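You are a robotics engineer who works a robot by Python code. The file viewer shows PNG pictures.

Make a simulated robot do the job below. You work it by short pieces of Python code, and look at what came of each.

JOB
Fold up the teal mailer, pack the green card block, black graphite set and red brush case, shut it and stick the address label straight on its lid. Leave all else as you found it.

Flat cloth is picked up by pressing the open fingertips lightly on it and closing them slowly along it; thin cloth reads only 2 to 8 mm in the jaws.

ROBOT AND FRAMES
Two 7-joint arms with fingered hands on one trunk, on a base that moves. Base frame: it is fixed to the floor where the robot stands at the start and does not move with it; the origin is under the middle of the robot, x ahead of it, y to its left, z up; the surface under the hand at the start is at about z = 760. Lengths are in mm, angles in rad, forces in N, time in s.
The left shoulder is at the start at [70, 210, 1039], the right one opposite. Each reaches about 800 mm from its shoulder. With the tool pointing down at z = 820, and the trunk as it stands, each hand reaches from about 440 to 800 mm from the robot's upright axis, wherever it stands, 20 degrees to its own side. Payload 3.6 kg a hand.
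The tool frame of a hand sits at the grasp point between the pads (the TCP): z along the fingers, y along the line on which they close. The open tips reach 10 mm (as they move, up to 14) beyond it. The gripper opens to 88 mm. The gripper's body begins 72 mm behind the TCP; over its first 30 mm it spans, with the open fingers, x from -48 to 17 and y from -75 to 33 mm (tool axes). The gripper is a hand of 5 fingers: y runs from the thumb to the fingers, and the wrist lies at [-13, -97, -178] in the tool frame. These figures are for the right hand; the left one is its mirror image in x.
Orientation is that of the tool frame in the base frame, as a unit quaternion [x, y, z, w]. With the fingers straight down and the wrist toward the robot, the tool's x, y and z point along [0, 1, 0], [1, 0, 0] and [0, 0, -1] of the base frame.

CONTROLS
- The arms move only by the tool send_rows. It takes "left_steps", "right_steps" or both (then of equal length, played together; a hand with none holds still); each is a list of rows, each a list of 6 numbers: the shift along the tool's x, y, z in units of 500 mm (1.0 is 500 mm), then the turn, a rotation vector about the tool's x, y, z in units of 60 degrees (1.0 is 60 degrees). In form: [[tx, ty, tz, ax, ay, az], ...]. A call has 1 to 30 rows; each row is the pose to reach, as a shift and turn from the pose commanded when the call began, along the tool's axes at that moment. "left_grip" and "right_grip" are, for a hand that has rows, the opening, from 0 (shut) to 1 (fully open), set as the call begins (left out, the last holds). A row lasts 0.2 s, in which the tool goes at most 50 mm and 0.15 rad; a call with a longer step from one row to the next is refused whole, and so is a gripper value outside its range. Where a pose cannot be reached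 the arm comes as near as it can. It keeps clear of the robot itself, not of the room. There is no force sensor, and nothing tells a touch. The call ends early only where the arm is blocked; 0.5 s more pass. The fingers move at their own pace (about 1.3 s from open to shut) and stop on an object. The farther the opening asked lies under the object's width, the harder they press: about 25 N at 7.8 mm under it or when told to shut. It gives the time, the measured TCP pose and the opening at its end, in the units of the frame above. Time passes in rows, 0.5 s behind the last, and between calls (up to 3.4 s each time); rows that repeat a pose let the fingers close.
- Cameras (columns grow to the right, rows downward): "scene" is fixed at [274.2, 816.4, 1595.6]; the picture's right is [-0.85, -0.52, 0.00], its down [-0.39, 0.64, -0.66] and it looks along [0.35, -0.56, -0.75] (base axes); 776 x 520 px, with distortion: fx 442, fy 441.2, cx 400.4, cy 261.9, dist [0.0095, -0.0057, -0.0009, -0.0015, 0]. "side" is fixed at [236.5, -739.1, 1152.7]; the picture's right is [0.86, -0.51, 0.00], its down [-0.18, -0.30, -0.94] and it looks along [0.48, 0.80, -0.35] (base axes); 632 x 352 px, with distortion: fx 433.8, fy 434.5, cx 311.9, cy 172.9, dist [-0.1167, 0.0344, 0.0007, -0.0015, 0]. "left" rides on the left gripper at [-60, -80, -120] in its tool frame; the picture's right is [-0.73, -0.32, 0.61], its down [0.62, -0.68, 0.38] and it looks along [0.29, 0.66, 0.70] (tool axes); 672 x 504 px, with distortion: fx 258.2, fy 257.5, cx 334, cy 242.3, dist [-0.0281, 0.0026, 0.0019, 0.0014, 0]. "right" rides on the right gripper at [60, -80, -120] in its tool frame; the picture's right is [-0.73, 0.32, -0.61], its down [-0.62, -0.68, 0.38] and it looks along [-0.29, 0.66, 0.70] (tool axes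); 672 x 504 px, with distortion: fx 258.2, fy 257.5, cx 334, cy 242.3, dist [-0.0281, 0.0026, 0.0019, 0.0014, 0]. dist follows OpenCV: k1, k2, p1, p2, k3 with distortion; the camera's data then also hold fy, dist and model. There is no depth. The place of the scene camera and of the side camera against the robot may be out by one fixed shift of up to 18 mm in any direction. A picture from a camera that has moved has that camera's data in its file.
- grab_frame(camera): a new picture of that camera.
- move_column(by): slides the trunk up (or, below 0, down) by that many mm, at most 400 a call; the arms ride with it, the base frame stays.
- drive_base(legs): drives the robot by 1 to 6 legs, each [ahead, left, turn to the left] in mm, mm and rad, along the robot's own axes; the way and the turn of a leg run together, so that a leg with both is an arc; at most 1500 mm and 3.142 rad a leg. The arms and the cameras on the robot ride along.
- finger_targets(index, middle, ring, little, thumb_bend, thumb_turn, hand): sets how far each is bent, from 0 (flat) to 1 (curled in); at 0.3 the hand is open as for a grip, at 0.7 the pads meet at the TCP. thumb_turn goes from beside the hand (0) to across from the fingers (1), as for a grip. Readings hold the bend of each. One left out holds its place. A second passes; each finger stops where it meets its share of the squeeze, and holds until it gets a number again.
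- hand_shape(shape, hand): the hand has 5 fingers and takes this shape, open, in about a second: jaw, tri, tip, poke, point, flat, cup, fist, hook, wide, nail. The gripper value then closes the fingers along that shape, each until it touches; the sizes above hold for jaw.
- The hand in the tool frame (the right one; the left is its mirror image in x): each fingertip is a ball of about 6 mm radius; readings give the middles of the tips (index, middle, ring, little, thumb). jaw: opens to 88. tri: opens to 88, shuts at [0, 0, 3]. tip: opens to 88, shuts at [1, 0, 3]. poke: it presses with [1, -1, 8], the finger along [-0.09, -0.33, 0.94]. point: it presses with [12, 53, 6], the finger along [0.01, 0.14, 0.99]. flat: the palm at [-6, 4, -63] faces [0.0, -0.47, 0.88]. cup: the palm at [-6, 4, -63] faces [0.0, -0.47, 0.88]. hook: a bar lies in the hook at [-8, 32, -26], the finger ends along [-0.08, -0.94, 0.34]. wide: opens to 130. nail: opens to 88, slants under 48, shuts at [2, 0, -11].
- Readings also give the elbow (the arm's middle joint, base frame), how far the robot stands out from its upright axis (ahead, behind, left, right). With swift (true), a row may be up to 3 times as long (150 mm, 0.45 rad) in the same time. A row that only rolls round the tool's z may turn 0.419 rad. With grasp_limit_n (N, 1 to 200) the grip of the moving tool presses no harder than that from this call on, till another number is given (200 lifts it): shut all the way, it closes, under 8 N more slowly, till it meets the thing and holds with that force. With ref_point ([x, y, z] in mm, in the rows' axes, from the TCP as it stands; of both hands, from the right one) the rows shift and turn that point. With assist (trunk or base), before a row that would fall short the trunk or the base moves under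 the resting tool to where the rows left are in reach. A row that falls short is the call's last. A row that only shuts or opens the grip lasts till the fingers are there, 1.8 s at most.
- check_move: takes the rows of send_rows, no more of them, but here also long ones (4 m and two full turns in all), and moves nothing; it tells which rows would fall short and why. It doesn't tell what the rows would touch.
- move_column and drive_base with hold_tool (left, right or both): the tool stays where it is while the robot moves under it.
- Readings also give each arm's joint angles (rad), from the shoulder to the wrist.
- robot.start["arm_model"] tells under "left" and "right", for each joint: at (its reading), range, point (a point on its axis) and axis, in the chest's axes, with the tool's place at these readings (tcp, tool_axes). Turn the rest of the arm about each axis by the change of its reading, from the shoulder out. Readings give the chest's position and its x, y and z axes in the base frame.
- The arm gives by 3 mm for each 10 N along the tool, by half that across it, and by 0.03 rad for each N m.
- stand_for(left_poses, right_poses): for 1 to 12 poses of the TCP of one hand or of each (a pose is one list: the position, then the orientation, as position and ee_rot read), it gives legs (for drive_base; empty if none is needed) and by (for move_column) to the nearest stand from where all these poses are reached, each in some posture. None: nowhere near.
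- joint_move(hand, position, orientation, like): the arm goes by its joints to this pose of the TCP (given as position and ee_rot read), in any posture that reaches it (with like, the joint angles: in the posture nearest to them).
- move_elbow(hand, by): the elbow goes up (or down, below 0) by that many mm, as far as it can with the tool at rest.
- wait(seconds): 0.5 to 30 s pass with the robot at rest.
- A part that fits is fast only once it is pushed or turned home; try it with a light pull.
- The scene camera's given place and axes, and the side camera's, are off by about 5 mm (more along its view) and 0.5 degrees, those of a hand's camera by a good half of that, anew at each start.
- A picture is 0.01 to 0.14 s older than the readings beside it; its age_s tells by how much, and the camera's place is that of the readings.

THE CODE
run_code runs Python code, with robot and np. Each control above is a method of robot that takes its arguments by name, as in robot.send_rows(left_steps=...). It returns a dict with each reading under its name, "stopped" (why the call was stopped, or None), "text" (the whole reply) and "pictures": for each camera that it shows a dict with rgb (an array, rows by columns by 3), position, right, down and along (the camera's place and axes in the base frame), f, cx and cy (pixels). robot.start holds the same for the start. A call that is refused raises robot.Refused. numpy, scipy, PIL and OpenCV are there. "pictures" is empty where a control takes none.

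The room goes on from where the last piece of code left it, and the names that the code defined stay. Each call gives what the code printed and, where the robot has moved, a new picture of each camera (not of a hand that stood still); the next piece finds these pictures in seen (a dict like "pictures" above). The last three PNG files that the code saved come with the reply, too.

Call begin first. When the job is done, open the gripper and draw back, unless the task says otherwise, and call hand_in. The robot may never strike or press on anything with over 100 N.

Request:
begin()

```text
The code runs in /workdir/runs/start0.
time_s: 0.0
left_position: [513.0, 190.2, 930.2]
left_ee_rot: [0.707, 0.707, -0.001, -0.001]
left_grip_width: 88.0
left_shape: jaw
left_bend: [0.3, 0.3, 0.3, 0.3, 0.3, 0.97]
left_fingertips: [[-5.1, 49.0, 1.9], [8.6, 49.8, 3.0], [23.0, 50.1, -0.1], [36.5, 48.4, -15.6], [0.1, -49.8, 1.0]]
left_joint angles: [1.696, 0.983, -1.485, 2.089, 1.145, -1.412, 1.127]
left_elbow: [263.6, 450.3, 1066.5]
right_position: [509.2, -266.3, 1040.8]
right_ee_rot: [0.707, 0.707, 0.0, 0.0]
right_grip_width: 87.6
right_shape: jaw
right_bend: [0.3, 0.3, 0.3, 0.3, 0.3, 0.97]
right_fingertips: [[5.1, 48.7, 1.6], [-9.2, 49.8, 3.3], [-23.2, 50.0, -0.5], [-35.3, 47.3, -16.7], [-0.5, -50.5, 0.4]]
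right_joint angles: [2.171, 1.101, -1.707, 1.922, 1.489, -1.412, 0.827]
right_elbow: [208.3, -471.0, 1126.2]
trunk travel left (down, up): [-575.0, 365.0]
robot x, y, heading: [-2.7, 0.3, -0.0]
stands out: [578.0, 267.0, 514.0, 540.0]
chest position: [2.1, 0.2, 1039.4]
chest axes: [[1.0, 0.0, -0.0026], [0.0, 1.0, 0.0002], [0.0026, -0.0002, 1.0]]
at 0 s; pictures: scene, right, left, side
```

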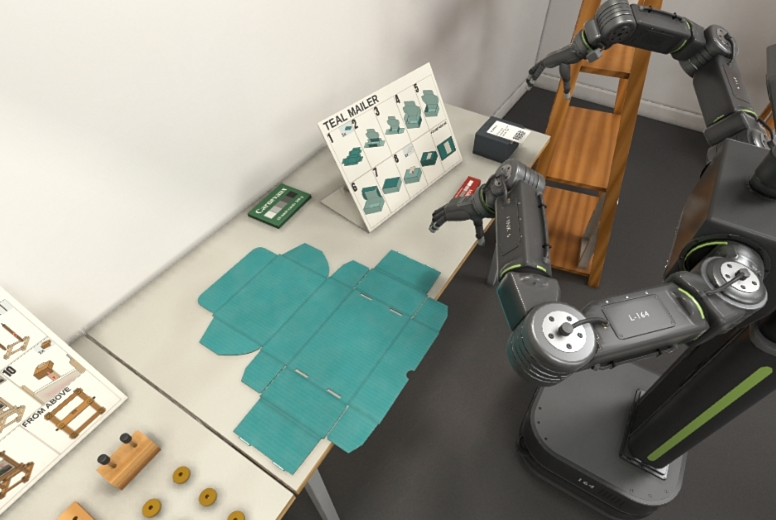

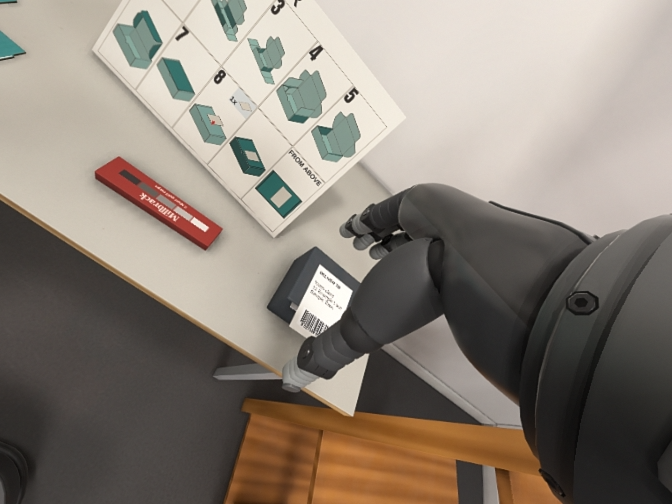

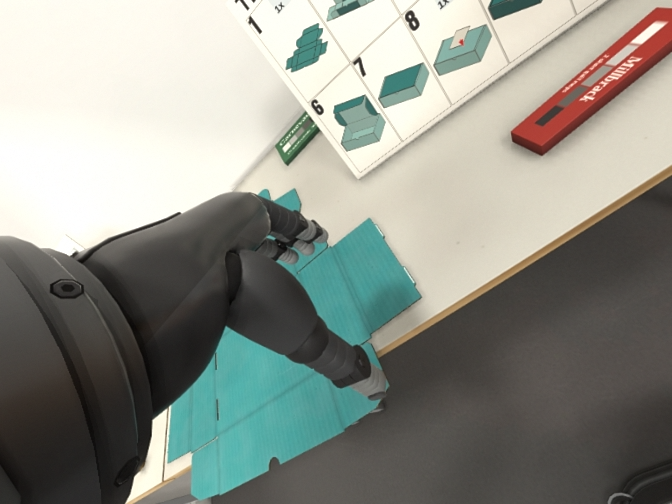

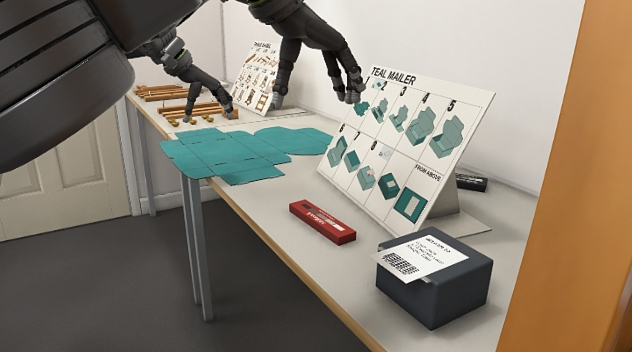

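```python
import numpy as np, cv2, json
from PIL import Image
S=robot.start
print(S.keys())
for k,p in S['pictures'].items():
    print(k,{a:(b if a!='rgb' else b.shape) for a,b in p.items()})
print(json.dumps(S['arm_model'],default=str)[:3000])
def crop(p,box,s,name):
    im=Image.fromarray(p['rgb']).crop(box); im=im.resize((im.width*s,im.height*s),Image.LANCZOS); im.save(name)
crop(S['pictures']['scene'],(170,200,470,500),4,'a.png')
crop(S['pictures']['side'],(300,50,520,250),5,'b.png')
crop(S['pictures']['right'],(80,0,420,250),4,'c.png')
```

```text
dict_keys(['stopped', 'text', 'time_s', 'left_position', 'left_ee_rot', 'left_grip_width', 'left_shape', 'left_bend', 'left_fingertips', 'left_joint angles', 'left_elbow', 'right_position', 'right_ee_rot', 'right_grip_width', 'right_shape', 'right_bend', 'right_fingertips', 'right_joint angles', 'right_elbow', 'trunk travel left (down, up)', 'robot x, y, heading', 'stands out', 'chest position', 'chest axes', 'pictures', 'arm_model'])
scene {'position': array([ 274.2,  816.4, 1595.6]), 'right': array([-0.8524, -0.5228,  0.    ]), 'down': array([-0.3921,  0.6392, -0.6616]), 'along': array([ 0.3459, -0.5639, -0.7499]), 'f': 442.0, 'cx': 400.4, 'cy': 261.9, 'fy': 441.2, 'dist': array([ 0.0095, -0.0057, -0.0009, -0.0015,  0.    ]), 'model': 'radial', 'age_s': 0.109, 'rgb': (520, 776, 3)}
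right {'position': array([ 428.9, -206.3, 1161.5]), 'right': array([ 0.3236, -0.7273,  0.6052]), 'down': array([-0.6816, -0.6227, -0.384 ]), 'along': array([ 0.6562, -0.2883, -0.6973]), 'f': 258.2, 'cx': 334.0, 'cy': 242.3, 'fy': 257.5, 'dist': array([-0.0281,  0.0026,  0.0019,  0.0014,  0.    ]), 'model': 'radial', 'age_s': 0.024, 'rgb': (504, 672, 3)}
left {'position': array([ 433. ,  130.5, 1049.5]), 'right': array([-0.324 , -0.7249, -0.608 ]), 'down': array([-0.681 ,  0.6248, -0.3819]), 'along': array([ 0.6568,  0.2903, -0.696 ]), 'f': 258.2, 'cx': 334.0, 'cy': 242.3, 'fy': 257.5, 'dist': array([-0.0281,  0.0026,  0.0019,  0.0014,  0.    ]), 'model': 'radial', 'age_s': 0.024, 'rgb': (504, 672, 3)}
side {'position': array([ 236.5, -739.1, 1152.7]), 'right': array([ 0.8577, -0.5142,  0.    ]), 'down': array([-0.1817, -0.3031, -0.9355]), 'along': array([ 0.481 ,  0.8024, -0.3534]), 'f': 433.8, 'cx': 311.9, 'cy': 172.9, 'fy': 434.5, 'dist': array([-0.1167,  0.0344,  0.0007, -0.0015,  0.    ]), 'model': 'radial', 'age_s': 0.069, 'rgb': (352, 632, 3)}
{"left": {"at": [1.69576, 0.98227, -1.4851, 2.08846, 1.14424, -1.41232, 1.12801], "range": [[-1.15192, 2.96706], [-0.40143, 2.56563], [-2.56563, 2.56563], [0.03491, 2.51327], [-2.86234, 2.86234], [-1.41372, 1.41372], [-3.00197, 3.00197]], "point": [[67.3, 142.6, 0.3], [67.3, 210.5, 0.3], [118.0, 287.1, 6.8], [259.8, 449.6, 27.4], [325.7, 379.5, 44.1], [411.3, 202.8, 70.0], [444.6, 202.8, 26.2]], "axis": [[0.0, -1.0, 0.0002], [-0.1272, 0.0002, 0.9919], [-0.5506, -0.8318, -0.0704], [0.1973, -0.0477, -0.9792], [-0.4324, 0.8922, -0.1306], [-0.7193, -0.4286, -0.5467], [-0.6051, 0.0001, 0.7961]], "slides": [false, false, false, false, false, false, false], "tcp": [509.0, 190.2, -107.4], "tool_axes": [[0.0, 1.0, -0.0002], [1.0, 0.0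, 0.0041], [0.0041, -0.0002, -1.0]]}, "right": {"at": [2.17206, 1.10183, -1.70623, 1.92126, 1.48964, -1.41249, 0.82764], "range": [[-1.15192, 2.96706], [-0.40143, 2.56563], [-2.56563, 2.56563], [0.03491, 2.51327], [-2.86234, 2.86234], [-1.41372, 1.41372], [-3.00197, 3.00197]], "point": [[67.3, -142.1, 0.3], [67.3, -210.1, 0.4], [101.5, -292.2, 24.0], [204.8, -470.7, 90.5], [281.5, -422.9, 127.4], [405.8, -278.9, 182.6], [439.1, -278.9, 138.8]], "axis": [[0.0, -1.0, 0.0002], [0.5678, -0.0002, -0.8232], [0.372, -0.892, 0.2568], [-0.4634, 0.0612, 0.884], [0.6276, 0.7269, 0.2787], [0.5859, -0.6768, 0.4458], [0.6052, -0.0005, -0.7961]], "slides": [false, false, false, false, false, false, false], "tcp": [503.5, -266.4, 5.2], "tool_axes": [[0.0005, 1.0, -0.0003], [1.0, -0.0005, 0.0042], [0.0042, -0.0003, -1.0]]}}
at 0 s; pictures: a.png, b.png, c.png
```

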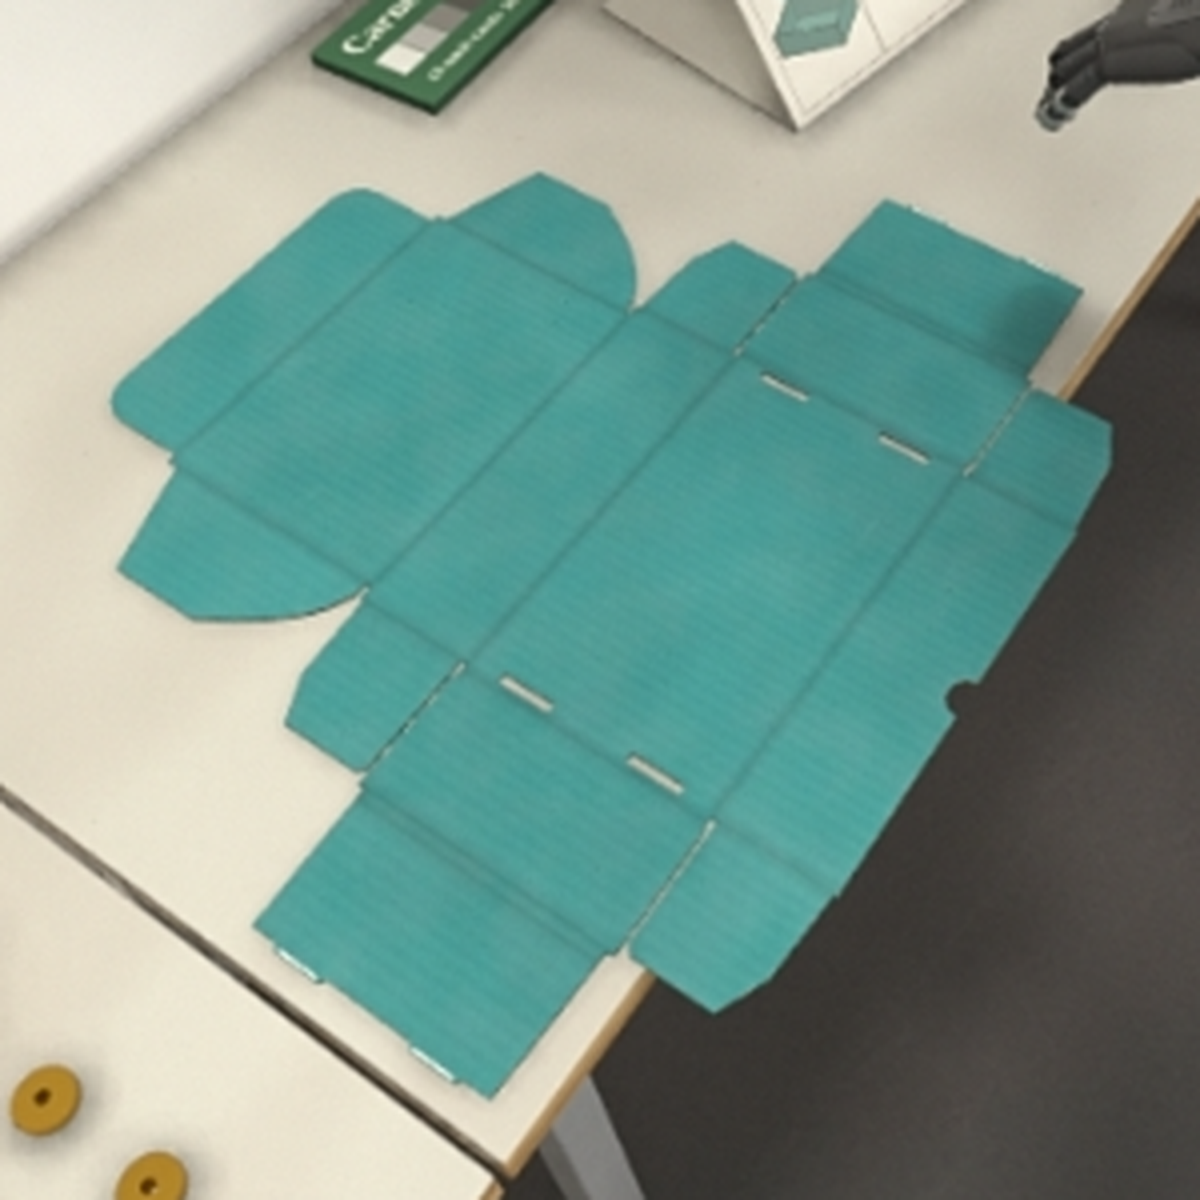

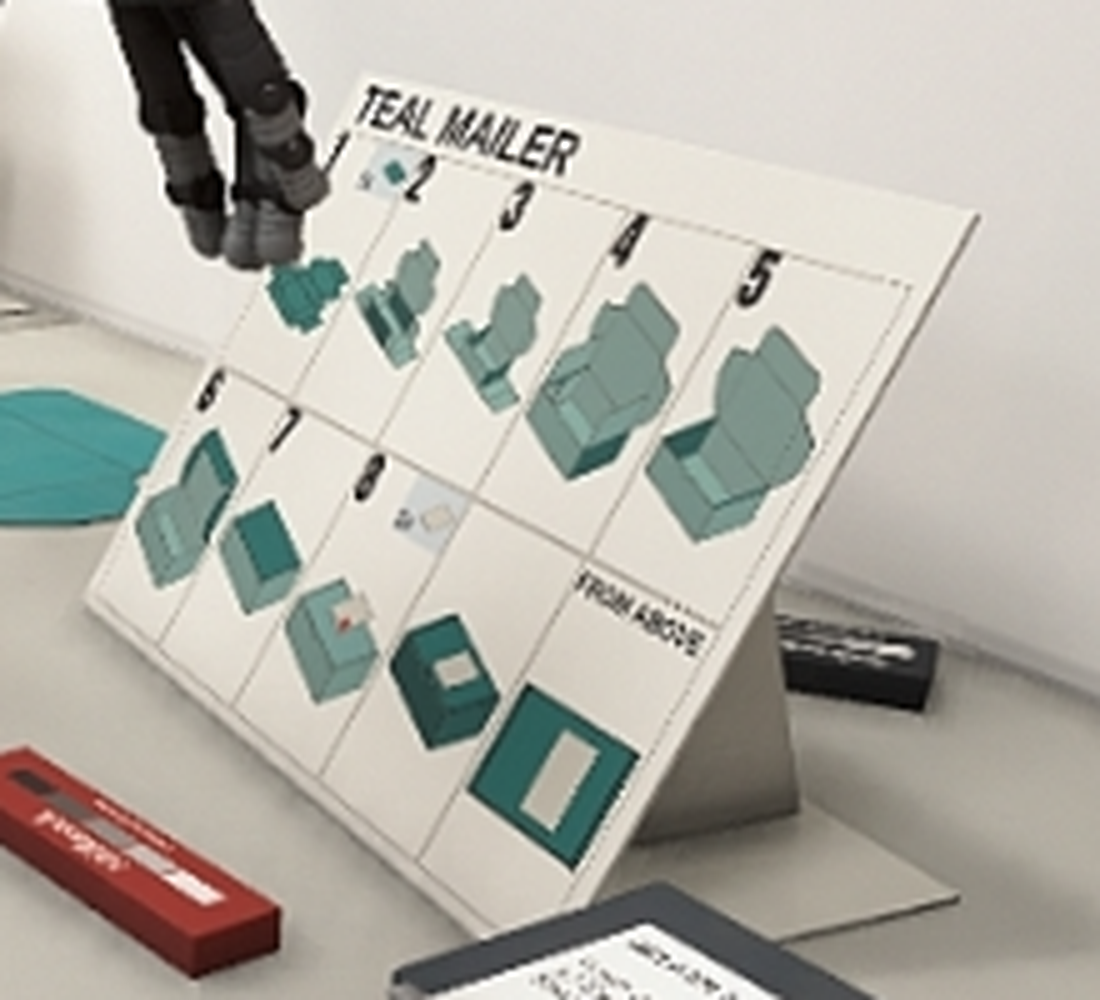

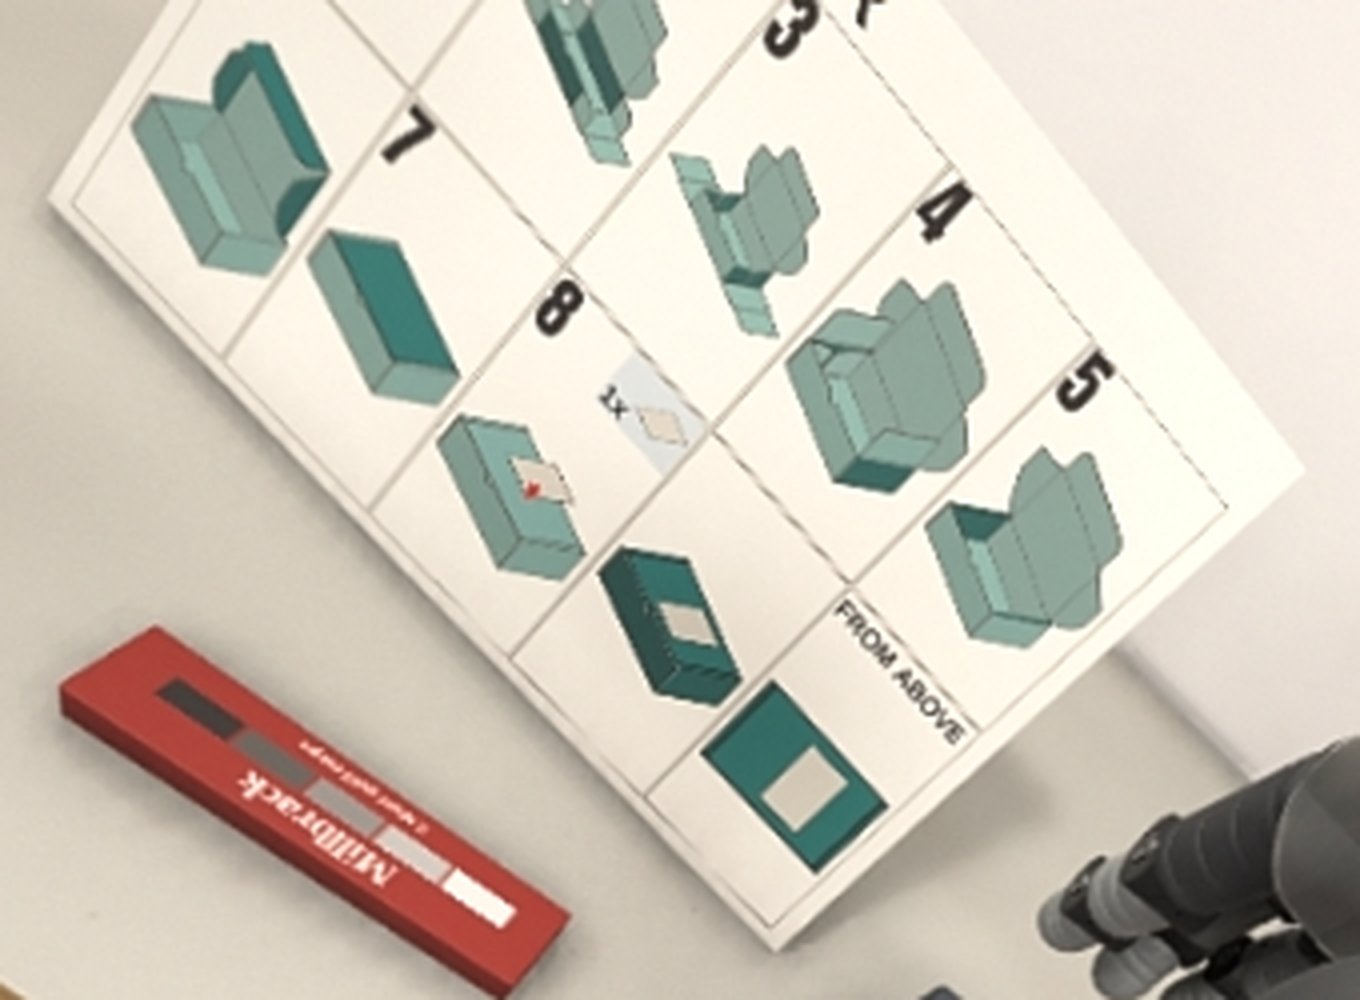

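```python
from scipy.spatial.transform import Rotation as Rot
from PIL import ImageDraw
def camR(p): return np.array([p['right'],p['down'],p['along']],float)
def Kmat(p): return np.array([[p['f'],0,p['cx']],[0,p.get('fy',p['f']),p['cy']],[0,0,1.]])
def proj(p,P):
    P=np.asarray(P,float); sh=P.shape[:-1]; c=(P.reshape(-1,3)-p['position'])@camR(p).T
    x=c[:,0]/c[:,2]; y=c[:,1]/c[:,2]; k1,k2,p1,p2,k3=p['dist']; r2=x*x+y*y
    f=1+k1*r2+k2*r2*r2+k3*r2**3
    xd=x*f+2*p1*x*y+p2*(r2+2*x*x); yd=y*f+p1*(r2+2*y*y)+2*p2*x*y
    u=xd*p['f']+p['cx']; v=yd*p['fy']+p['cy']
    bad=(c[:,2]<=0)|(r2>4); u[bad]=-1e4; v[bad]=-1e4
    return np.stack([u,v],-1).reshape(*sh,2)
def ray(p,uv):
    n=cv2.undistortPointsIter(np.array([[uv]],float),Kmat(p),np.array(p['dist'],float),None,None,(3,50,1e-9))[0,0]
    d=camR(p).T@np.array([n[0],n[1],1.]); return d/np.linalg.norm(d)
def bp(p,uv,z=760.):
    d=ray(p,uv); return p['position']+d*(z-p['position'][2])/d[2]
def tri(*obs):
    A=np.zeros((3,3)); b=np.zeros(3)
    for p,uv in obs:
        d=ray(p,uv); M=np.eye(3)-np.outer(d,d); A+=M; b+=M@p['position']
    X=np.linalg.solve(A,b)
    return X,[round(float(np.linalg.norm(np.cross(X-p['position'],ray(p,uv)))),1) for p,uv in obs]
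def top(p,x0,x1,y0,y1,z=760.,s=2.,name=None,grid=50):
    # picture: up=+x, left=+y
    xs=x1-np.arange(int((x1-x0)*s))/s; ys=y1-np.arange(int((y1-y0)*s))/s
    X,Y=np.meshgrid(xs,ys,indexing='ij'); uv=proj(p,np.stack([X,Y,np.full_like(X,z)],-1)).astype(np.float32)
    im=cv2.remap(p['rgb'],uv[...,0],uv[...,1],cv2.INTER_CUBIC)
    if name:
        I=Image.fromarray(im); d=ImageDraw.Draw(I,'RGBA')
        if grid:
            for x in range(int(np.ceil(x0/grid)*grid),int(x1),grid):
                d.line([(0,(x1-x)*s),(I.width,(x1-x)*s)],fill=(255,0,0,60)); d.text((2,(x1-x)*s),str(x),fill=(255,0,0,255))
            for y in range(int(np.ceil(y0/grid)*grid),int(y1),grid):
                d.line([((y1-y)*s,0),((y1-y)*s,I.height)],fill=(255,0,0,60)); d.text(((y1-y)*s+2,2),str(y),fill=(255,0,0,255))
        I.save(name)
    return im
P0=S['pictures']
top(P0['scene'],400,1100,-400,900,s=1.2,name='a.png')
top(P0['scene'],420,1000,180,820,s=2,name='b.png')
top(P0['left'],420,1000,180,820,s=2,name='c.png')
```

```text
at 0 s; pictures: a.png, b.png, c.png
```

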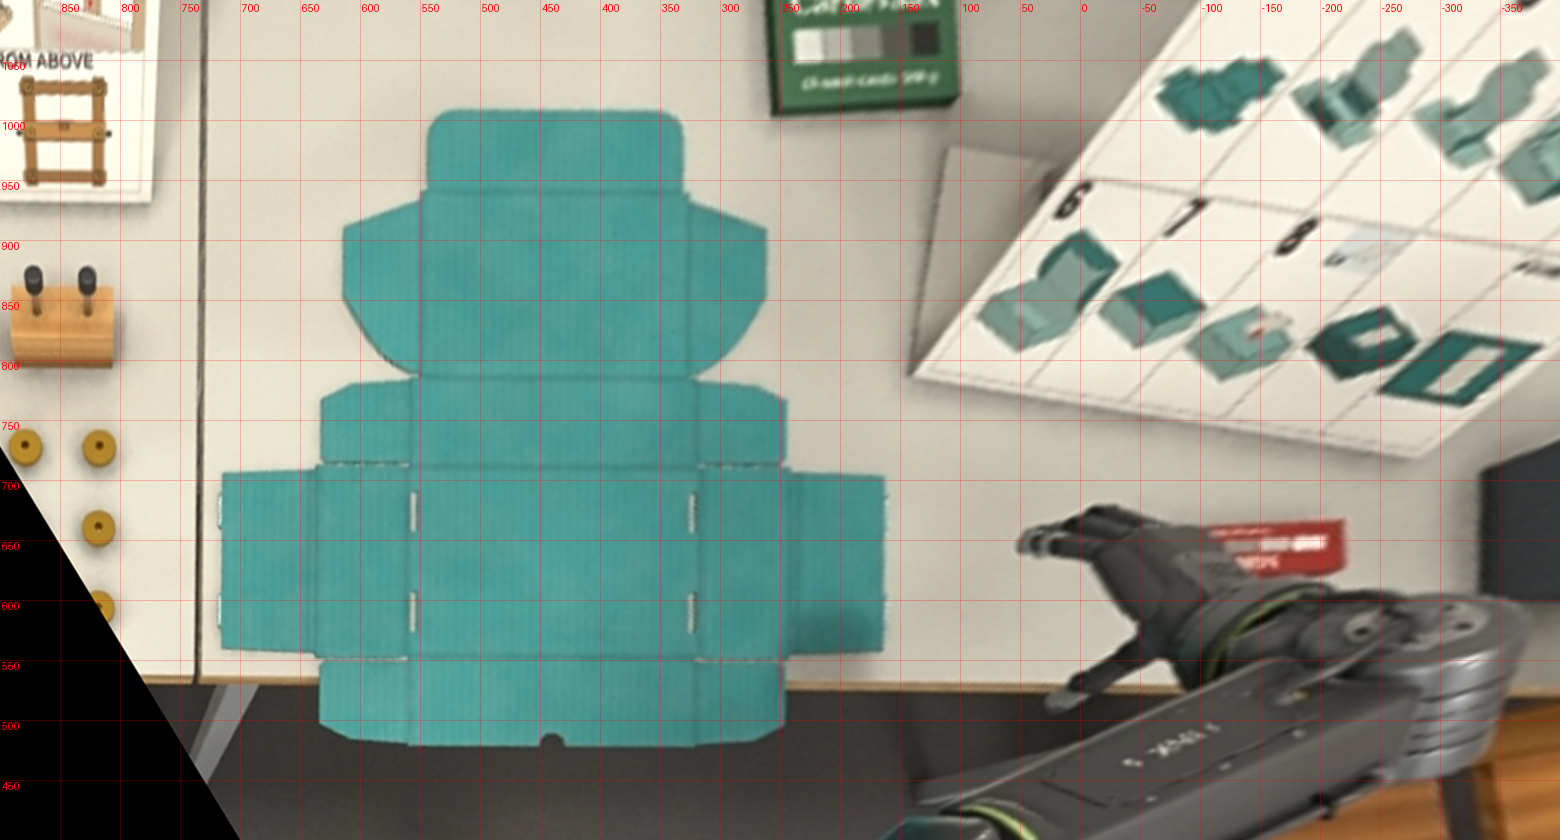

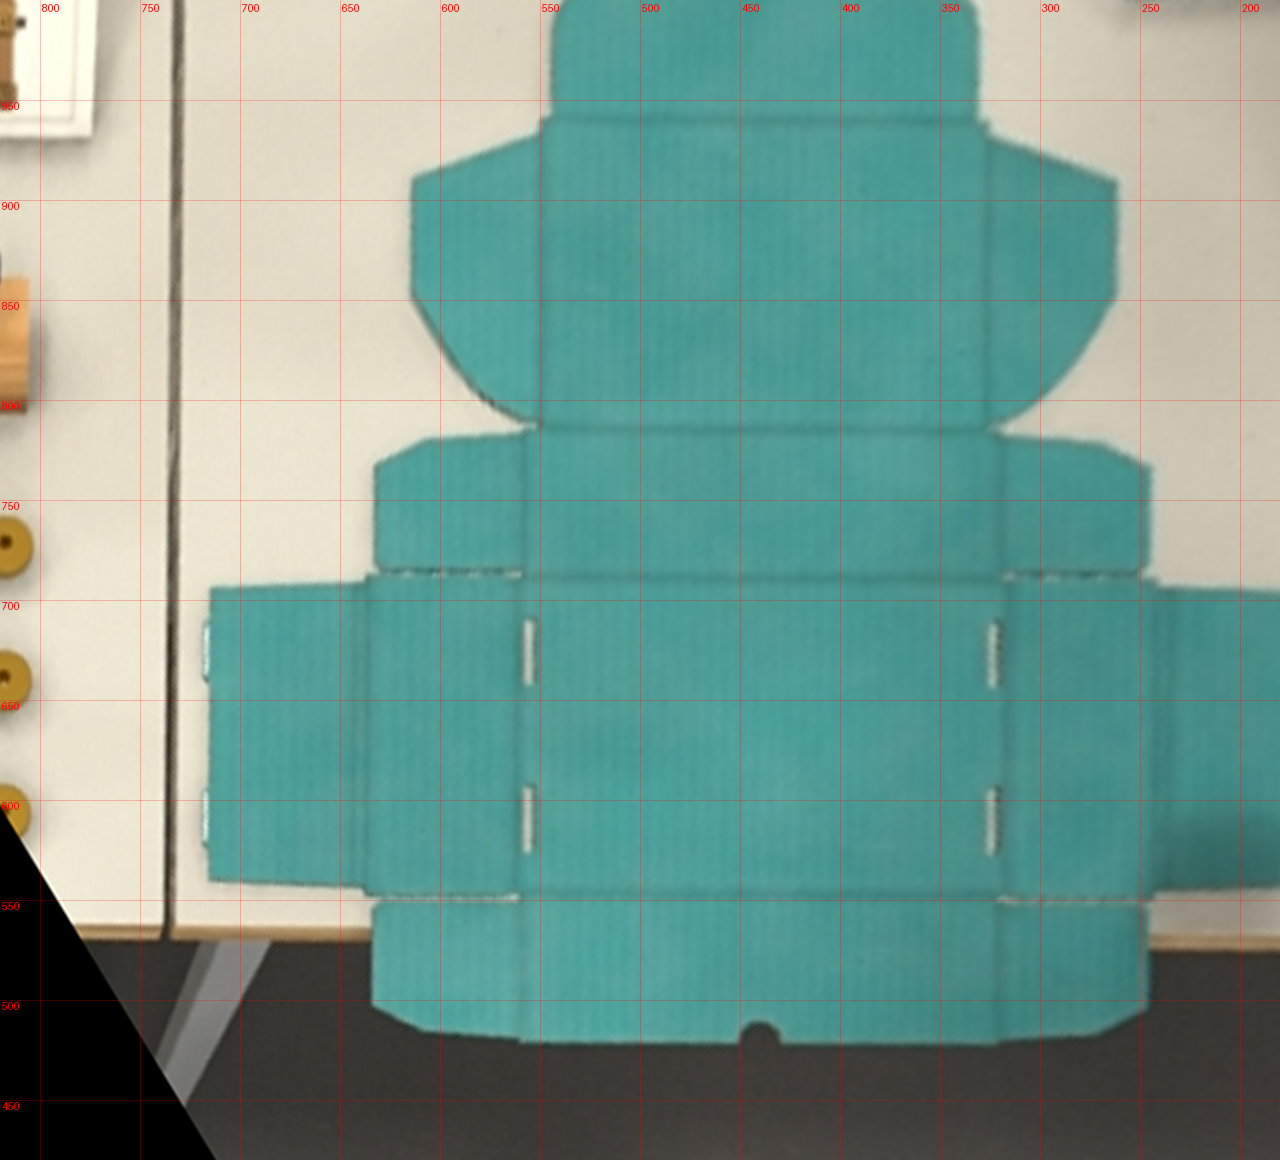

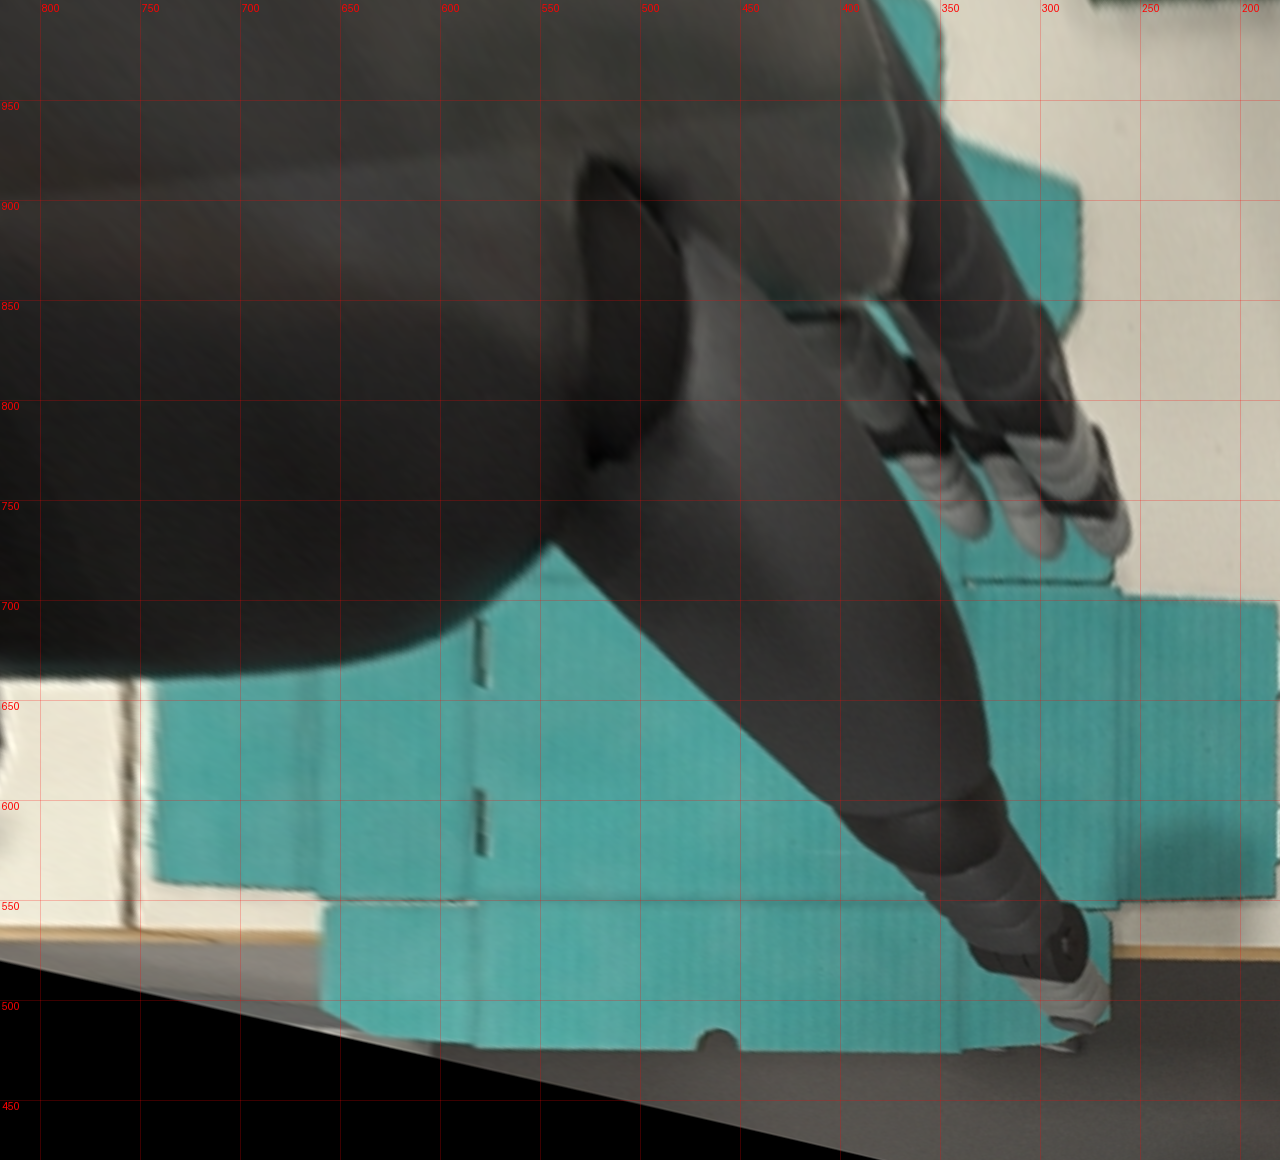

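```python
from scipy.spatial.transform import Slerp
from scipy.optimize import least_squares
LAST={'r':S}
def meas(h,r=None):
    r=r or LAST['r']; return np.array(r[h+'_position'],float),Rot.from_quat(r[h+'_ee_rot'])
CMD={h:meas(h) for h in('left','right')}
def sync(*hs):
    for h in hs or ('left','right'): CMD[h]=meas(h)
def keep(r):
    LAST['r']=r; return r
def show(r=None,hs=('left','right')):
    r=r or LAST['r']
    for h in hs:
        p,R=meas(h,r); dp=p-CMD[h][0]; dr=np.degrees((R*CMD[h][1].inv()).as_rotvec())
        print(h,p.round(1),'err',dp.round(1),dr.round(1),'w',r[h+'_grip_width'],'q',np.round(r[h+'_joint angles'],2),'elb',np.round(r[h+'_elbow']))
    print('t',r['time_s'],'stopped',r['stopped'],'base',r['robot x, y, heading'],'chest',r['chest position'])
AM=S['arm_model']
def fk(h,q,chest=None,full=False):
    m=AM[h]; R=np.eye(3); t=np.zeros(3); pts=[]
    for i in range(7):
        a=np.array(m['axis'][i]); a=a/np.linalg.norm(a); p=np.array(m['point'][i])
        pts.append(R@p+t)
        Ri=Rot.from_rotvec(a*(q[i]-m['at'][i])).as_matrix()
        t=t+R@(p-Ri@p); R=R@Ri
    P=R@np.array(m['tcp'])+t; T=R@np.array(m['tool_axes']).T
    if chest is None: chest=(np.array(LAST['r']['chest position']),np.array(LAST['r']['chest axes']).T)
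    c,C=chest
    if full: return C@P+c,C@T,[C@x+c for x in pts]
    return C@P+c,C@T
for h in('left','right'):
    print(fk(h,S[h+'_joint angles'],full=True))
# card
def rect(p,cs,W,H,name):
    und=lambda uv:(lambda d:(camR(p)@d)[:2]/(camR(p)@d)[2])(ray(p,uv))
    src=np.array([und(c) for c in cs],np.float32); dst=np.array([[0,0],[W,0],[W,H],[0,H]],np.float32)
    Hm=cv2.getPerspectiveTransform(dst,src)
    U,V=np.meshgrid(np.arange(W),np.arange(H)); n=cv2.perspectiveTransform(np.stack([U,V],-1).astype(np.float32),Hm)
    P=np.concatenate([n,np.ones((H,W,1))],-1)@camR(p)+p['position']; uv=proj(p,P).astype(np.float32)
    Image.fromarray(cv2.remap(p['rgb'],uv[...,0],uv[...,1],cv2.INTER_CUBIC)).save(name)
rect(P0['side'],[(372.4,64.6),(495.6,92.6),(412,244),(316.6,170.6)],1260,900,'a.png')
rect(P0['scene'],[(317,123),(430,63),(463,161),(369.5,232.5)],1260,900,'b.png')
print(S['text'])
```

```text
(array([510.62705504, 190.50876263, 930.78614638]), array([[ 8.89505108e-04,  1.00001053e+00,  1.30817761e-03],
       [ 9.99999644e-01, -8.90859936e-04,  7.33465353e-06],
       [ 8.49891824e-06,  1.30817056e-03, -1.00001097e+00]]), [array([  69.40078,  142.79994, 1039.55354]), array([  69.40077674,  210.69994   , 1039.56712001]), array([ 120.06065004,  287.33593494, 1045.95580853]), array([ 261.79104758,  449.93649597, 1066.24170618]), array([ 327.74190556,  379.84625294, 1082.78221496]), array([ 413.43360049,  203.15827481, 1108.4614463 ]), array([ 446.6112918 ,  203.13788588, 1064.56849782])])
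(array([ 505.64357574, -265.85488312, 1042.50604106]), array([[-1.19644757e-03,  1.00001143e+00,  6.06005228e-04],
       [ 9.99998034e-01,  1.19570076e-03, -1.69503943e-03],
       [-1.69785423e-03,  6.03828094e-04, -1.00001064e+00]]), [array([  69.40078, -141.90006, 1039.4966 ]), array([  69.40113158, -209.90008   , 1039.58299971]), array([ 103.74360395, -291.97029099, 1063.07980774]), array([ 207.41915509, -470.3830091 , 1129.22960016]), array([ 284.22600243, -422.46242021, 1165.74960255]), array([ 408.60285665, -278.27120708, 1220.27417644]), array([ 441.74528186, -278.27635148, 1176.35458893])])
time_s: 0.0
left_position: [513.0, 190.2, 930.2]
left_ee_rot: [0.707, 0.707, -0.001, -0.001]
left_grip_width: 88.0
left_shape: jaw
left_bend: [0.3, 0.3, 0.3, 0.3, 0.3, 0.97]
left_fingertips: [[-5.1, 49.0, 1.9], [8.6, 49.8, 3.0], [23.0, 50.1, -0.1], [36.5, 48.4, -15.6], [0.1, -49.8, 1.0]]
left_joint angles: [1.696, 0.983, -1.485, 2.089, 1.145, -1.412, 1.127]
left_elbow: [263.6, 450.3, 1066.5]
right_position: [509.2, -266.3, 1040.8]
right_ee_rot: [0.707, 0.707, 0.0, 0.0]
right_grip_width: 87.6
right_shape: jaw
right_bend: [0.3, 0.3, 0.3, 0.3, 0.3, 0.97]
right_fingertips: [[5.1, 48.7, 1.6], [-9.2, 49.8, 3.3], [-23.2, 50.0, -0.5], [-35.3, 47.3, -16.7], [-0.5, -50.5, 0.4]]
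right_joint angles: [2.171, 1.101, -1.707, 1.922, 1.489, -1.412, 0.827]
right_elbow: [208.3, -471.0, 1126.2]
trunk travel left (down, up): [-575.0, 365.0]
robot x, y, heading: [-2.7, 0.3, -0.0]
stands out: [578.0, 267.0, 514.0, 540.0]
chest position: [2.1, 0.2, 1039.4]
chest axes: [[1.0, 0.0, -0.0026], [0.0, 1.0, 0.0002], [0.0026, -0.0002, 1.0]]
at 0 s; pictures: a.png, b.png
```

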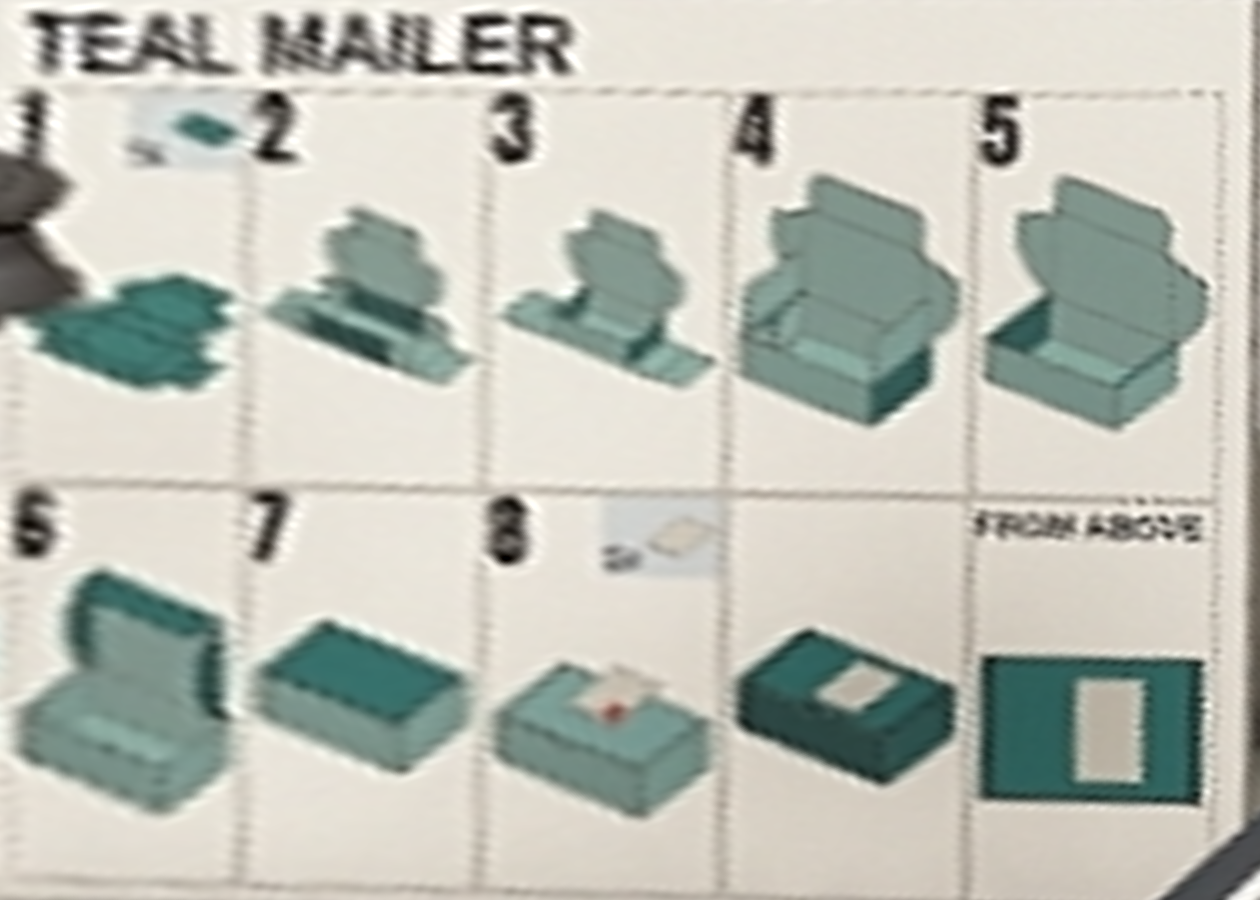

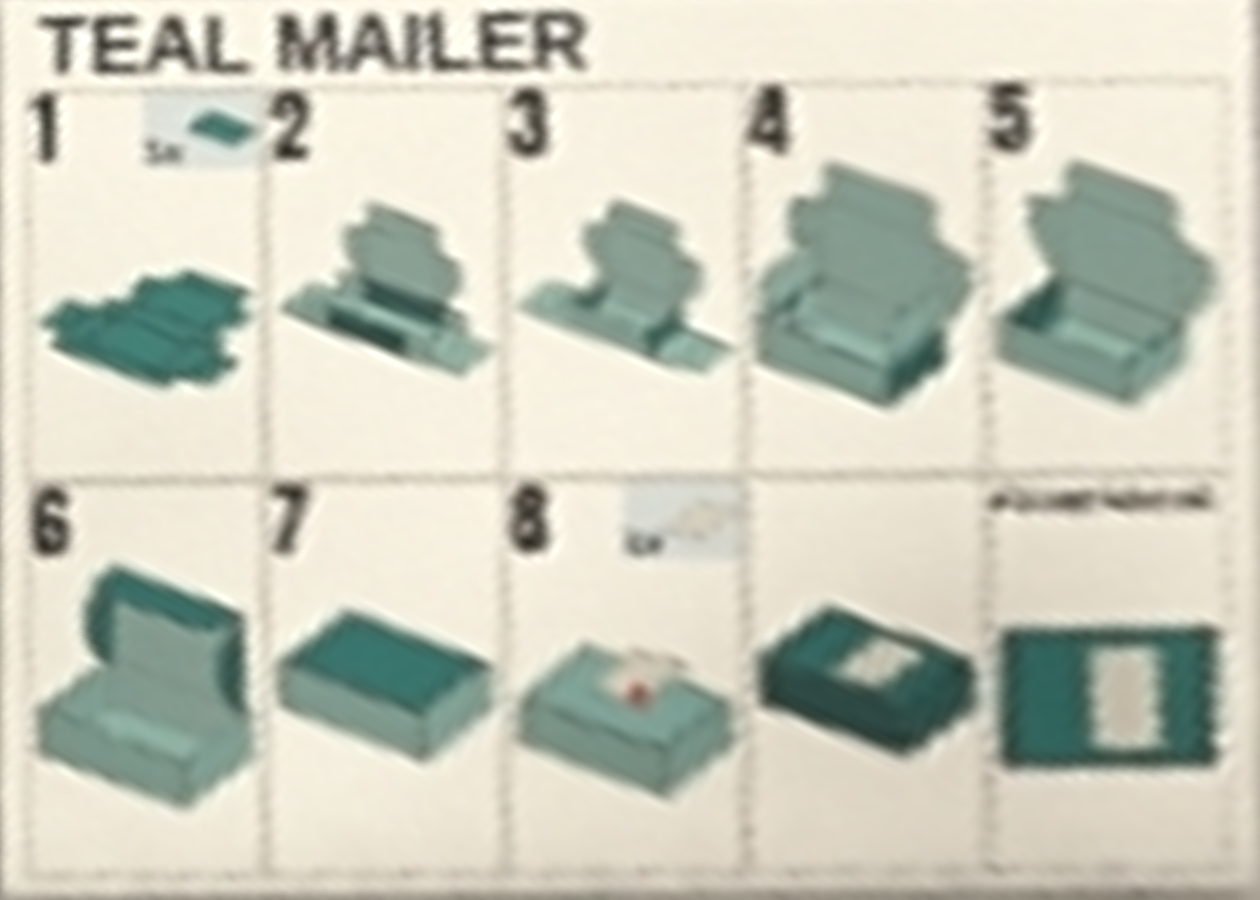

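```python
D=Rot.from_matrix(np.array([[0,1,0],[1,0,0],[0,0,-1.]]).T)
def rx(a): return Rot.from_euler('x',a,degrees=True)
def ry(a): return Rot.from_euler('y',a,degrees=True)
def rz(a): return Rot.from_euler('z',a,degrees=True)
def ori(yaw=0,tilt=0,roll=0): return rz(yaw)*ry(-tilt)*rx(roll)*D
def V(*a): return np.array(a,float)
def nsteps(a,b,v,w):
    return max(1,int(np.ceil(max(np.linalg.norm(b[0]-a[0])/v,(a[1].inv()*b[1]).magnitude()/w)-1e-6)))
def lerp(a,b,t):
    return (a[0]+(b[0]-a[0])*t, a[1]*Rot.from_rotvec((a[1].inv()*b[1]).as_rotvec()*t))
def torow(c,p):
    return list(map(float,np.r_[c[1].inv().apply(p[0]-c[0])/500.,(c[1].inv()*p[1]).as_rotvec()/(np.pi/3)]))
def dense(W,v,w):
    n=max(len(x) for x in W.values()); cur={h:CMD[h] for h in W}; out={h:[] for h in W}
    for i in range(n):
        tg={h:W[h][min(i,len(W[h])-1)] for h in W}
        tg={h:(np.array(tg[h][0],float),tg[h][1] if tg[h][1] is not None else cur[h][1]) for h in W}
        k=max(nsteps(cur[h],tg[h],v,w) for h in W)
        for h in W: out[h]+=[lerp(cur[h],tg[h],(j+1)/k) for j in range(k)]
        cur=tg
    return out
class Stop(Exception): pass
def go(L=None,R=None,v=35,w=0.12,lg=None,rg=None,lim=None,quiet=True,tol=12):
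    W={}
    for h,x in(('left',L),('right',R)):
        if x is not None: W[h]=x if isinstance(x,list) else [x]
    if lg is not None and 'left' not in W: W['left']=[CMD['left']]
    if rg is not None and 'right' not in W: W['right']=[CMD['right']]
    out=dense(W,v,w); n=len(next(iter(out.values())))
    for s in range(0,n,30):
        kw={h+'_steps':[torow(CMD[h],p) for p in out[h][s:s+30]] for h in out}
        if s==0:
            if lg is not None: kw['left_grip']=float(lg)
            if rg is not None: kw['right_grip']=float(rg)
            if lim is not None: kw['grasp_limit_n']=lim
        r=keep(robot.send_rows(**kw))
        for h in out: CMD[h]=out[h][s:s+30][-1]
        bad=any(np.linalg.norm(meas(h)[0]-CMD[h][0])>tol for h in out)
        if r['stopped'] or bad:
            print(r['text'][:700]); show(r,list(out)); sync(*out); raise Stop(str(r['stopped']))
    if not quiet: show(r,list(out))
    return r
def chk(L=None,R=None):
    kw={}
    for h,x in(('left',L),('right',R)):
        if x is not None: kw[h+'_steps']=[torow(CMD[h],p) for p in (x if isinstance(x,list) else [x])]
    return robot.check_move(**kw)['text']
def grab(c): return robot.grab_frame(camera=c)['pictures'][c]
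r=keep(robot.move_column(by=150)); sync(); show()
r=keep(robot.drive_base(legs=[[0,460,0]])); sync(); show(); print(r['stands out'])
```

```text
left [ 514.6  188.8 1077.5] err [0. 0. 0.] [0. 0. 0.] w 88.0 q [ 1.69  0.98 -1.48  2.09  1.14 -1.42  1.13] elb [ 263.  447. 1213.]
right [ 509.5 -267.7 1191. ] err [0. 0. 0.] [0. 0. 0.] w 87.6 q [ 2.17  1.1  -1.7   1.92  1.49 -1.41  0.83] elb [ 206. -469. 1277.]
t 2.5 stopped None base [-2.7, 0.3, -0.0] chest [3.2, -0.2, 1188.5]
left [ 510.1  638.  1078.6] err [0. 0. 0.] [0. 0. 0.] w 88.0 q [ 1.69  0.98 -1.48  2.09  1.14 -1.42  1.13] elb [ 254.  896. 1215.]
right [ 510.1  180.9 1190.5] err [0. 0. 0.] [0. 0. 0.] w 87.6 q [ 2.17  1.1  -1.7   1.92  1.49 -1.42  0.83] elb [ 207.  -24. 1275.]
t 5.4 stopped None base [-3.2, 445.4, 0.009] chest [-0.4, 442.6, 1189.4]
[578.0, 267.0, 512.0, 541.0]
at 5 s; pictures: scene, right, left, side
```

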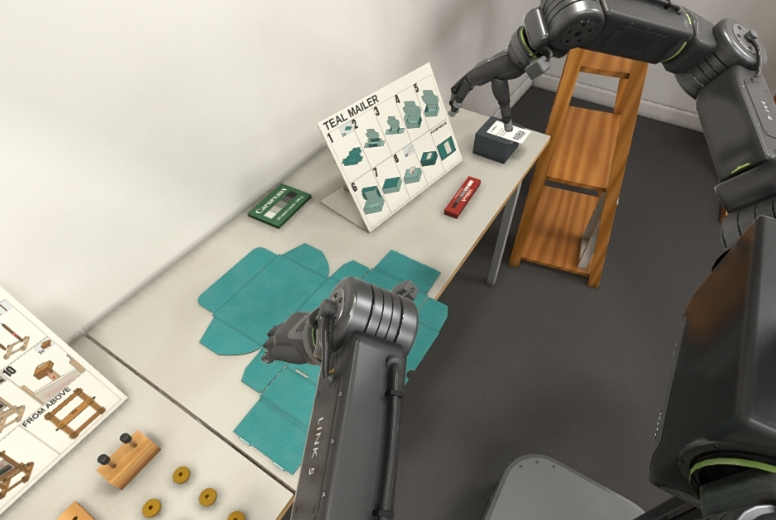

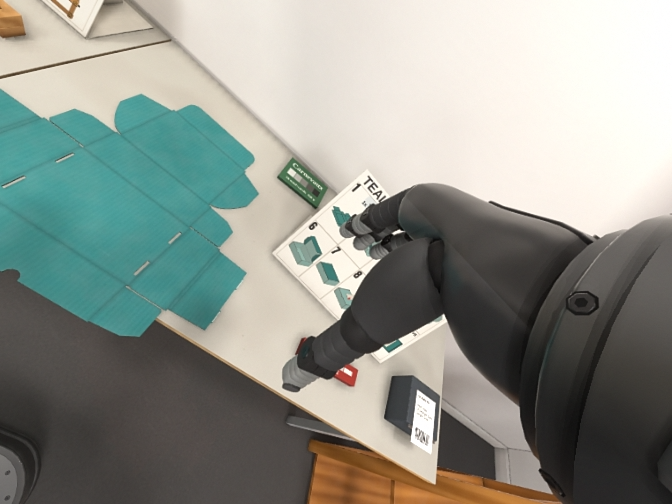

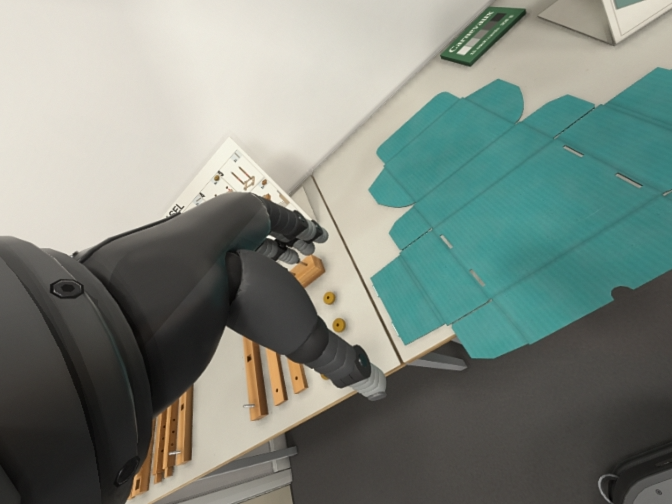

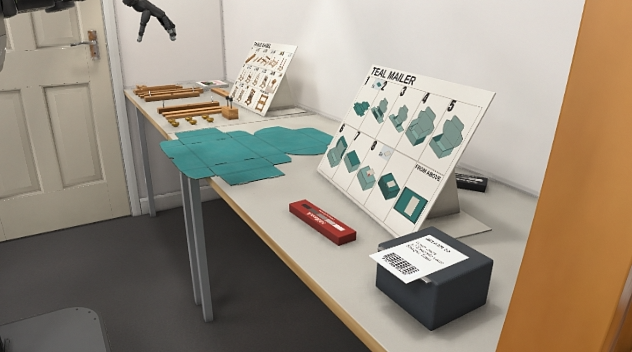

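```python
CAL=[('scene',P0['scene']),('left',P0['left']),('side',seen['side']),('left',seen['left']),('right',seen['right'])]
views=[((V(560,620,980),ori(0,10)),(V(560,290,980),ori(0,10))),
       ((V(560,600,1000),ori(-35,0)),(V(560,310,1000),ori(35,0))),
       ((V(640,660,930),ori(10,0,15)),(V(640,260,930),ori(-10,0,-15))),
       ((V(560,600,900),ori(0,25)),(V(560,300,900),ori(0,25)))]
for l,r_ in views:
    print(chk(l,r_)[:200])
    go(l,r_,quiet=False)
    CAL+= [('left',grab('left')),('right',grab('right'))]
Image.fromarray(np.vstack([np.hstack([c[1]['rgb'] for c in CAL[5:9]]),np.hstack([c[1]['rgb'] for c in CAL[9:13]])])).resize((1344,504)).save('a.png')
```

```text
every row is in reach
left fingertips at the last pose, as now bent (base frame): [[607.0, 617.0, 988.0], [608.0, 631.0, 987.0], [608.0, 645.0, 990.0], [603.0, 658.0, 1005.0], [509.0, 622.0, 971.0]]
r
left [558.8 620.9 981. ] err [-1.2  0.9  1. ] [-0.3  0.   0.2] w 88.0 q [ 1.57  0.9  -1.72  2.02  0.69 -1.14  1.36] elb [ 278.  883. 1184.]
right [559.5 289.1 980.7] err [-0.5 -0.9  0.7] [-0.2  0.1  0.1] w 87.8 q [ 1.78  0.82 -1.98  2.03  0.72 -1.09  1.53] elb [ 300.   28. 1223.]
t 8.2 stopped None base [-3.2, 445.5, 0.009] chest [1.6, 442.9, 1188.1]
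every row is in reach
left fingertips at the last pose, as now bent (base frame): [[596.0, 569.0, 999.0], [604.0, 580.0, 998.0], [612.0, 592.0, 1001.0], [618.0, 604.0, 1017.0], [517.0, 630.0, 1000.0]]
left [ 558.   601.2 1001.3] err [-2.   1.2  1.3] [-0.3 -0.   0. ] w 88.0 q [ 1.7   0.88 -1.77  1.8   1.4  -0.84  0.39] elb [ 279.  877. 1214.]
right [ 556.9  311.6 1001.2] err [-3.1  1.6  1.2] [ 0.3 -0.  -0. ] w 87.8 q [ 1.91  0.81 -2.04  1.83  1.44 -0.7   0.51] elb [ 293.   35. 1250.]
t 10.7 stopped None base [-3.2, 445.5, 0.009] chest [1.5, 444.2, 1188.5]
every row is in reach
left fingertips at the last pose, as now bent (base frame): [[687.0, 666.0, 928.0], [686.0, 680.0, 931.0], [684.0, 692.0, 937.0], [680.0, 700.0, 956.0], [589.0, 653.0, 930.0]]
ri
left [639.4 661.  931.6] err [-0.6  1.   1.6] [-0.1 -0.1  0.1] w 88.0 q [ 1.59  0.57 -1.86  1.44  0.9  -1.22  1.17] elb [ 337.  802. 1186.]
right [638.4 262.8 932.4] err [-1.6  2.8  2.4] [0.3 0.2 0.1] w 87.8 q [ 1.76  0.46 -2.13  1.44  1.05 -1.12  1.31] elb [ 354.  121. 1226.]
t 13.3 stopped None base [-3.2, 445.5, 0.009] chest [2.4, 444.8, 1189.3]
every row is in reach
left fingertips at the last pose, as now bent (base frame): [[604.0, 597.0, 920.0], [605.0, 611.0, 920.0], [604.0, 625.0, 922.0], [595.0, 638.0, 936.0], [513.0, 601.0, 879.0]]
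ri
left [561.2 602.  904.6] err [1.2 2.  4.6] [ 0.1  0.1 -0.1] w 88.0 q [ 1.42  0.82 -1.93  2.02  0.07 -1.15  1.78] elb [ 290.  862. 1135.]
right [556.9 300.3 901.8] err [-3.1  0.3  1.8] [ 0.  -0.2 -0.2] w 87.8 q [ 1.62  0.72 -2.2   2.04  0.09 -1.18  2.  ] elb [ 320.   53. 1181.]
t 15.0 stopped None base [-3.2, 445.5, 0.009] chest [1.2, 444.3, 1184.1]
at 15 s; pictures: scene, right, left, side, a.png
```

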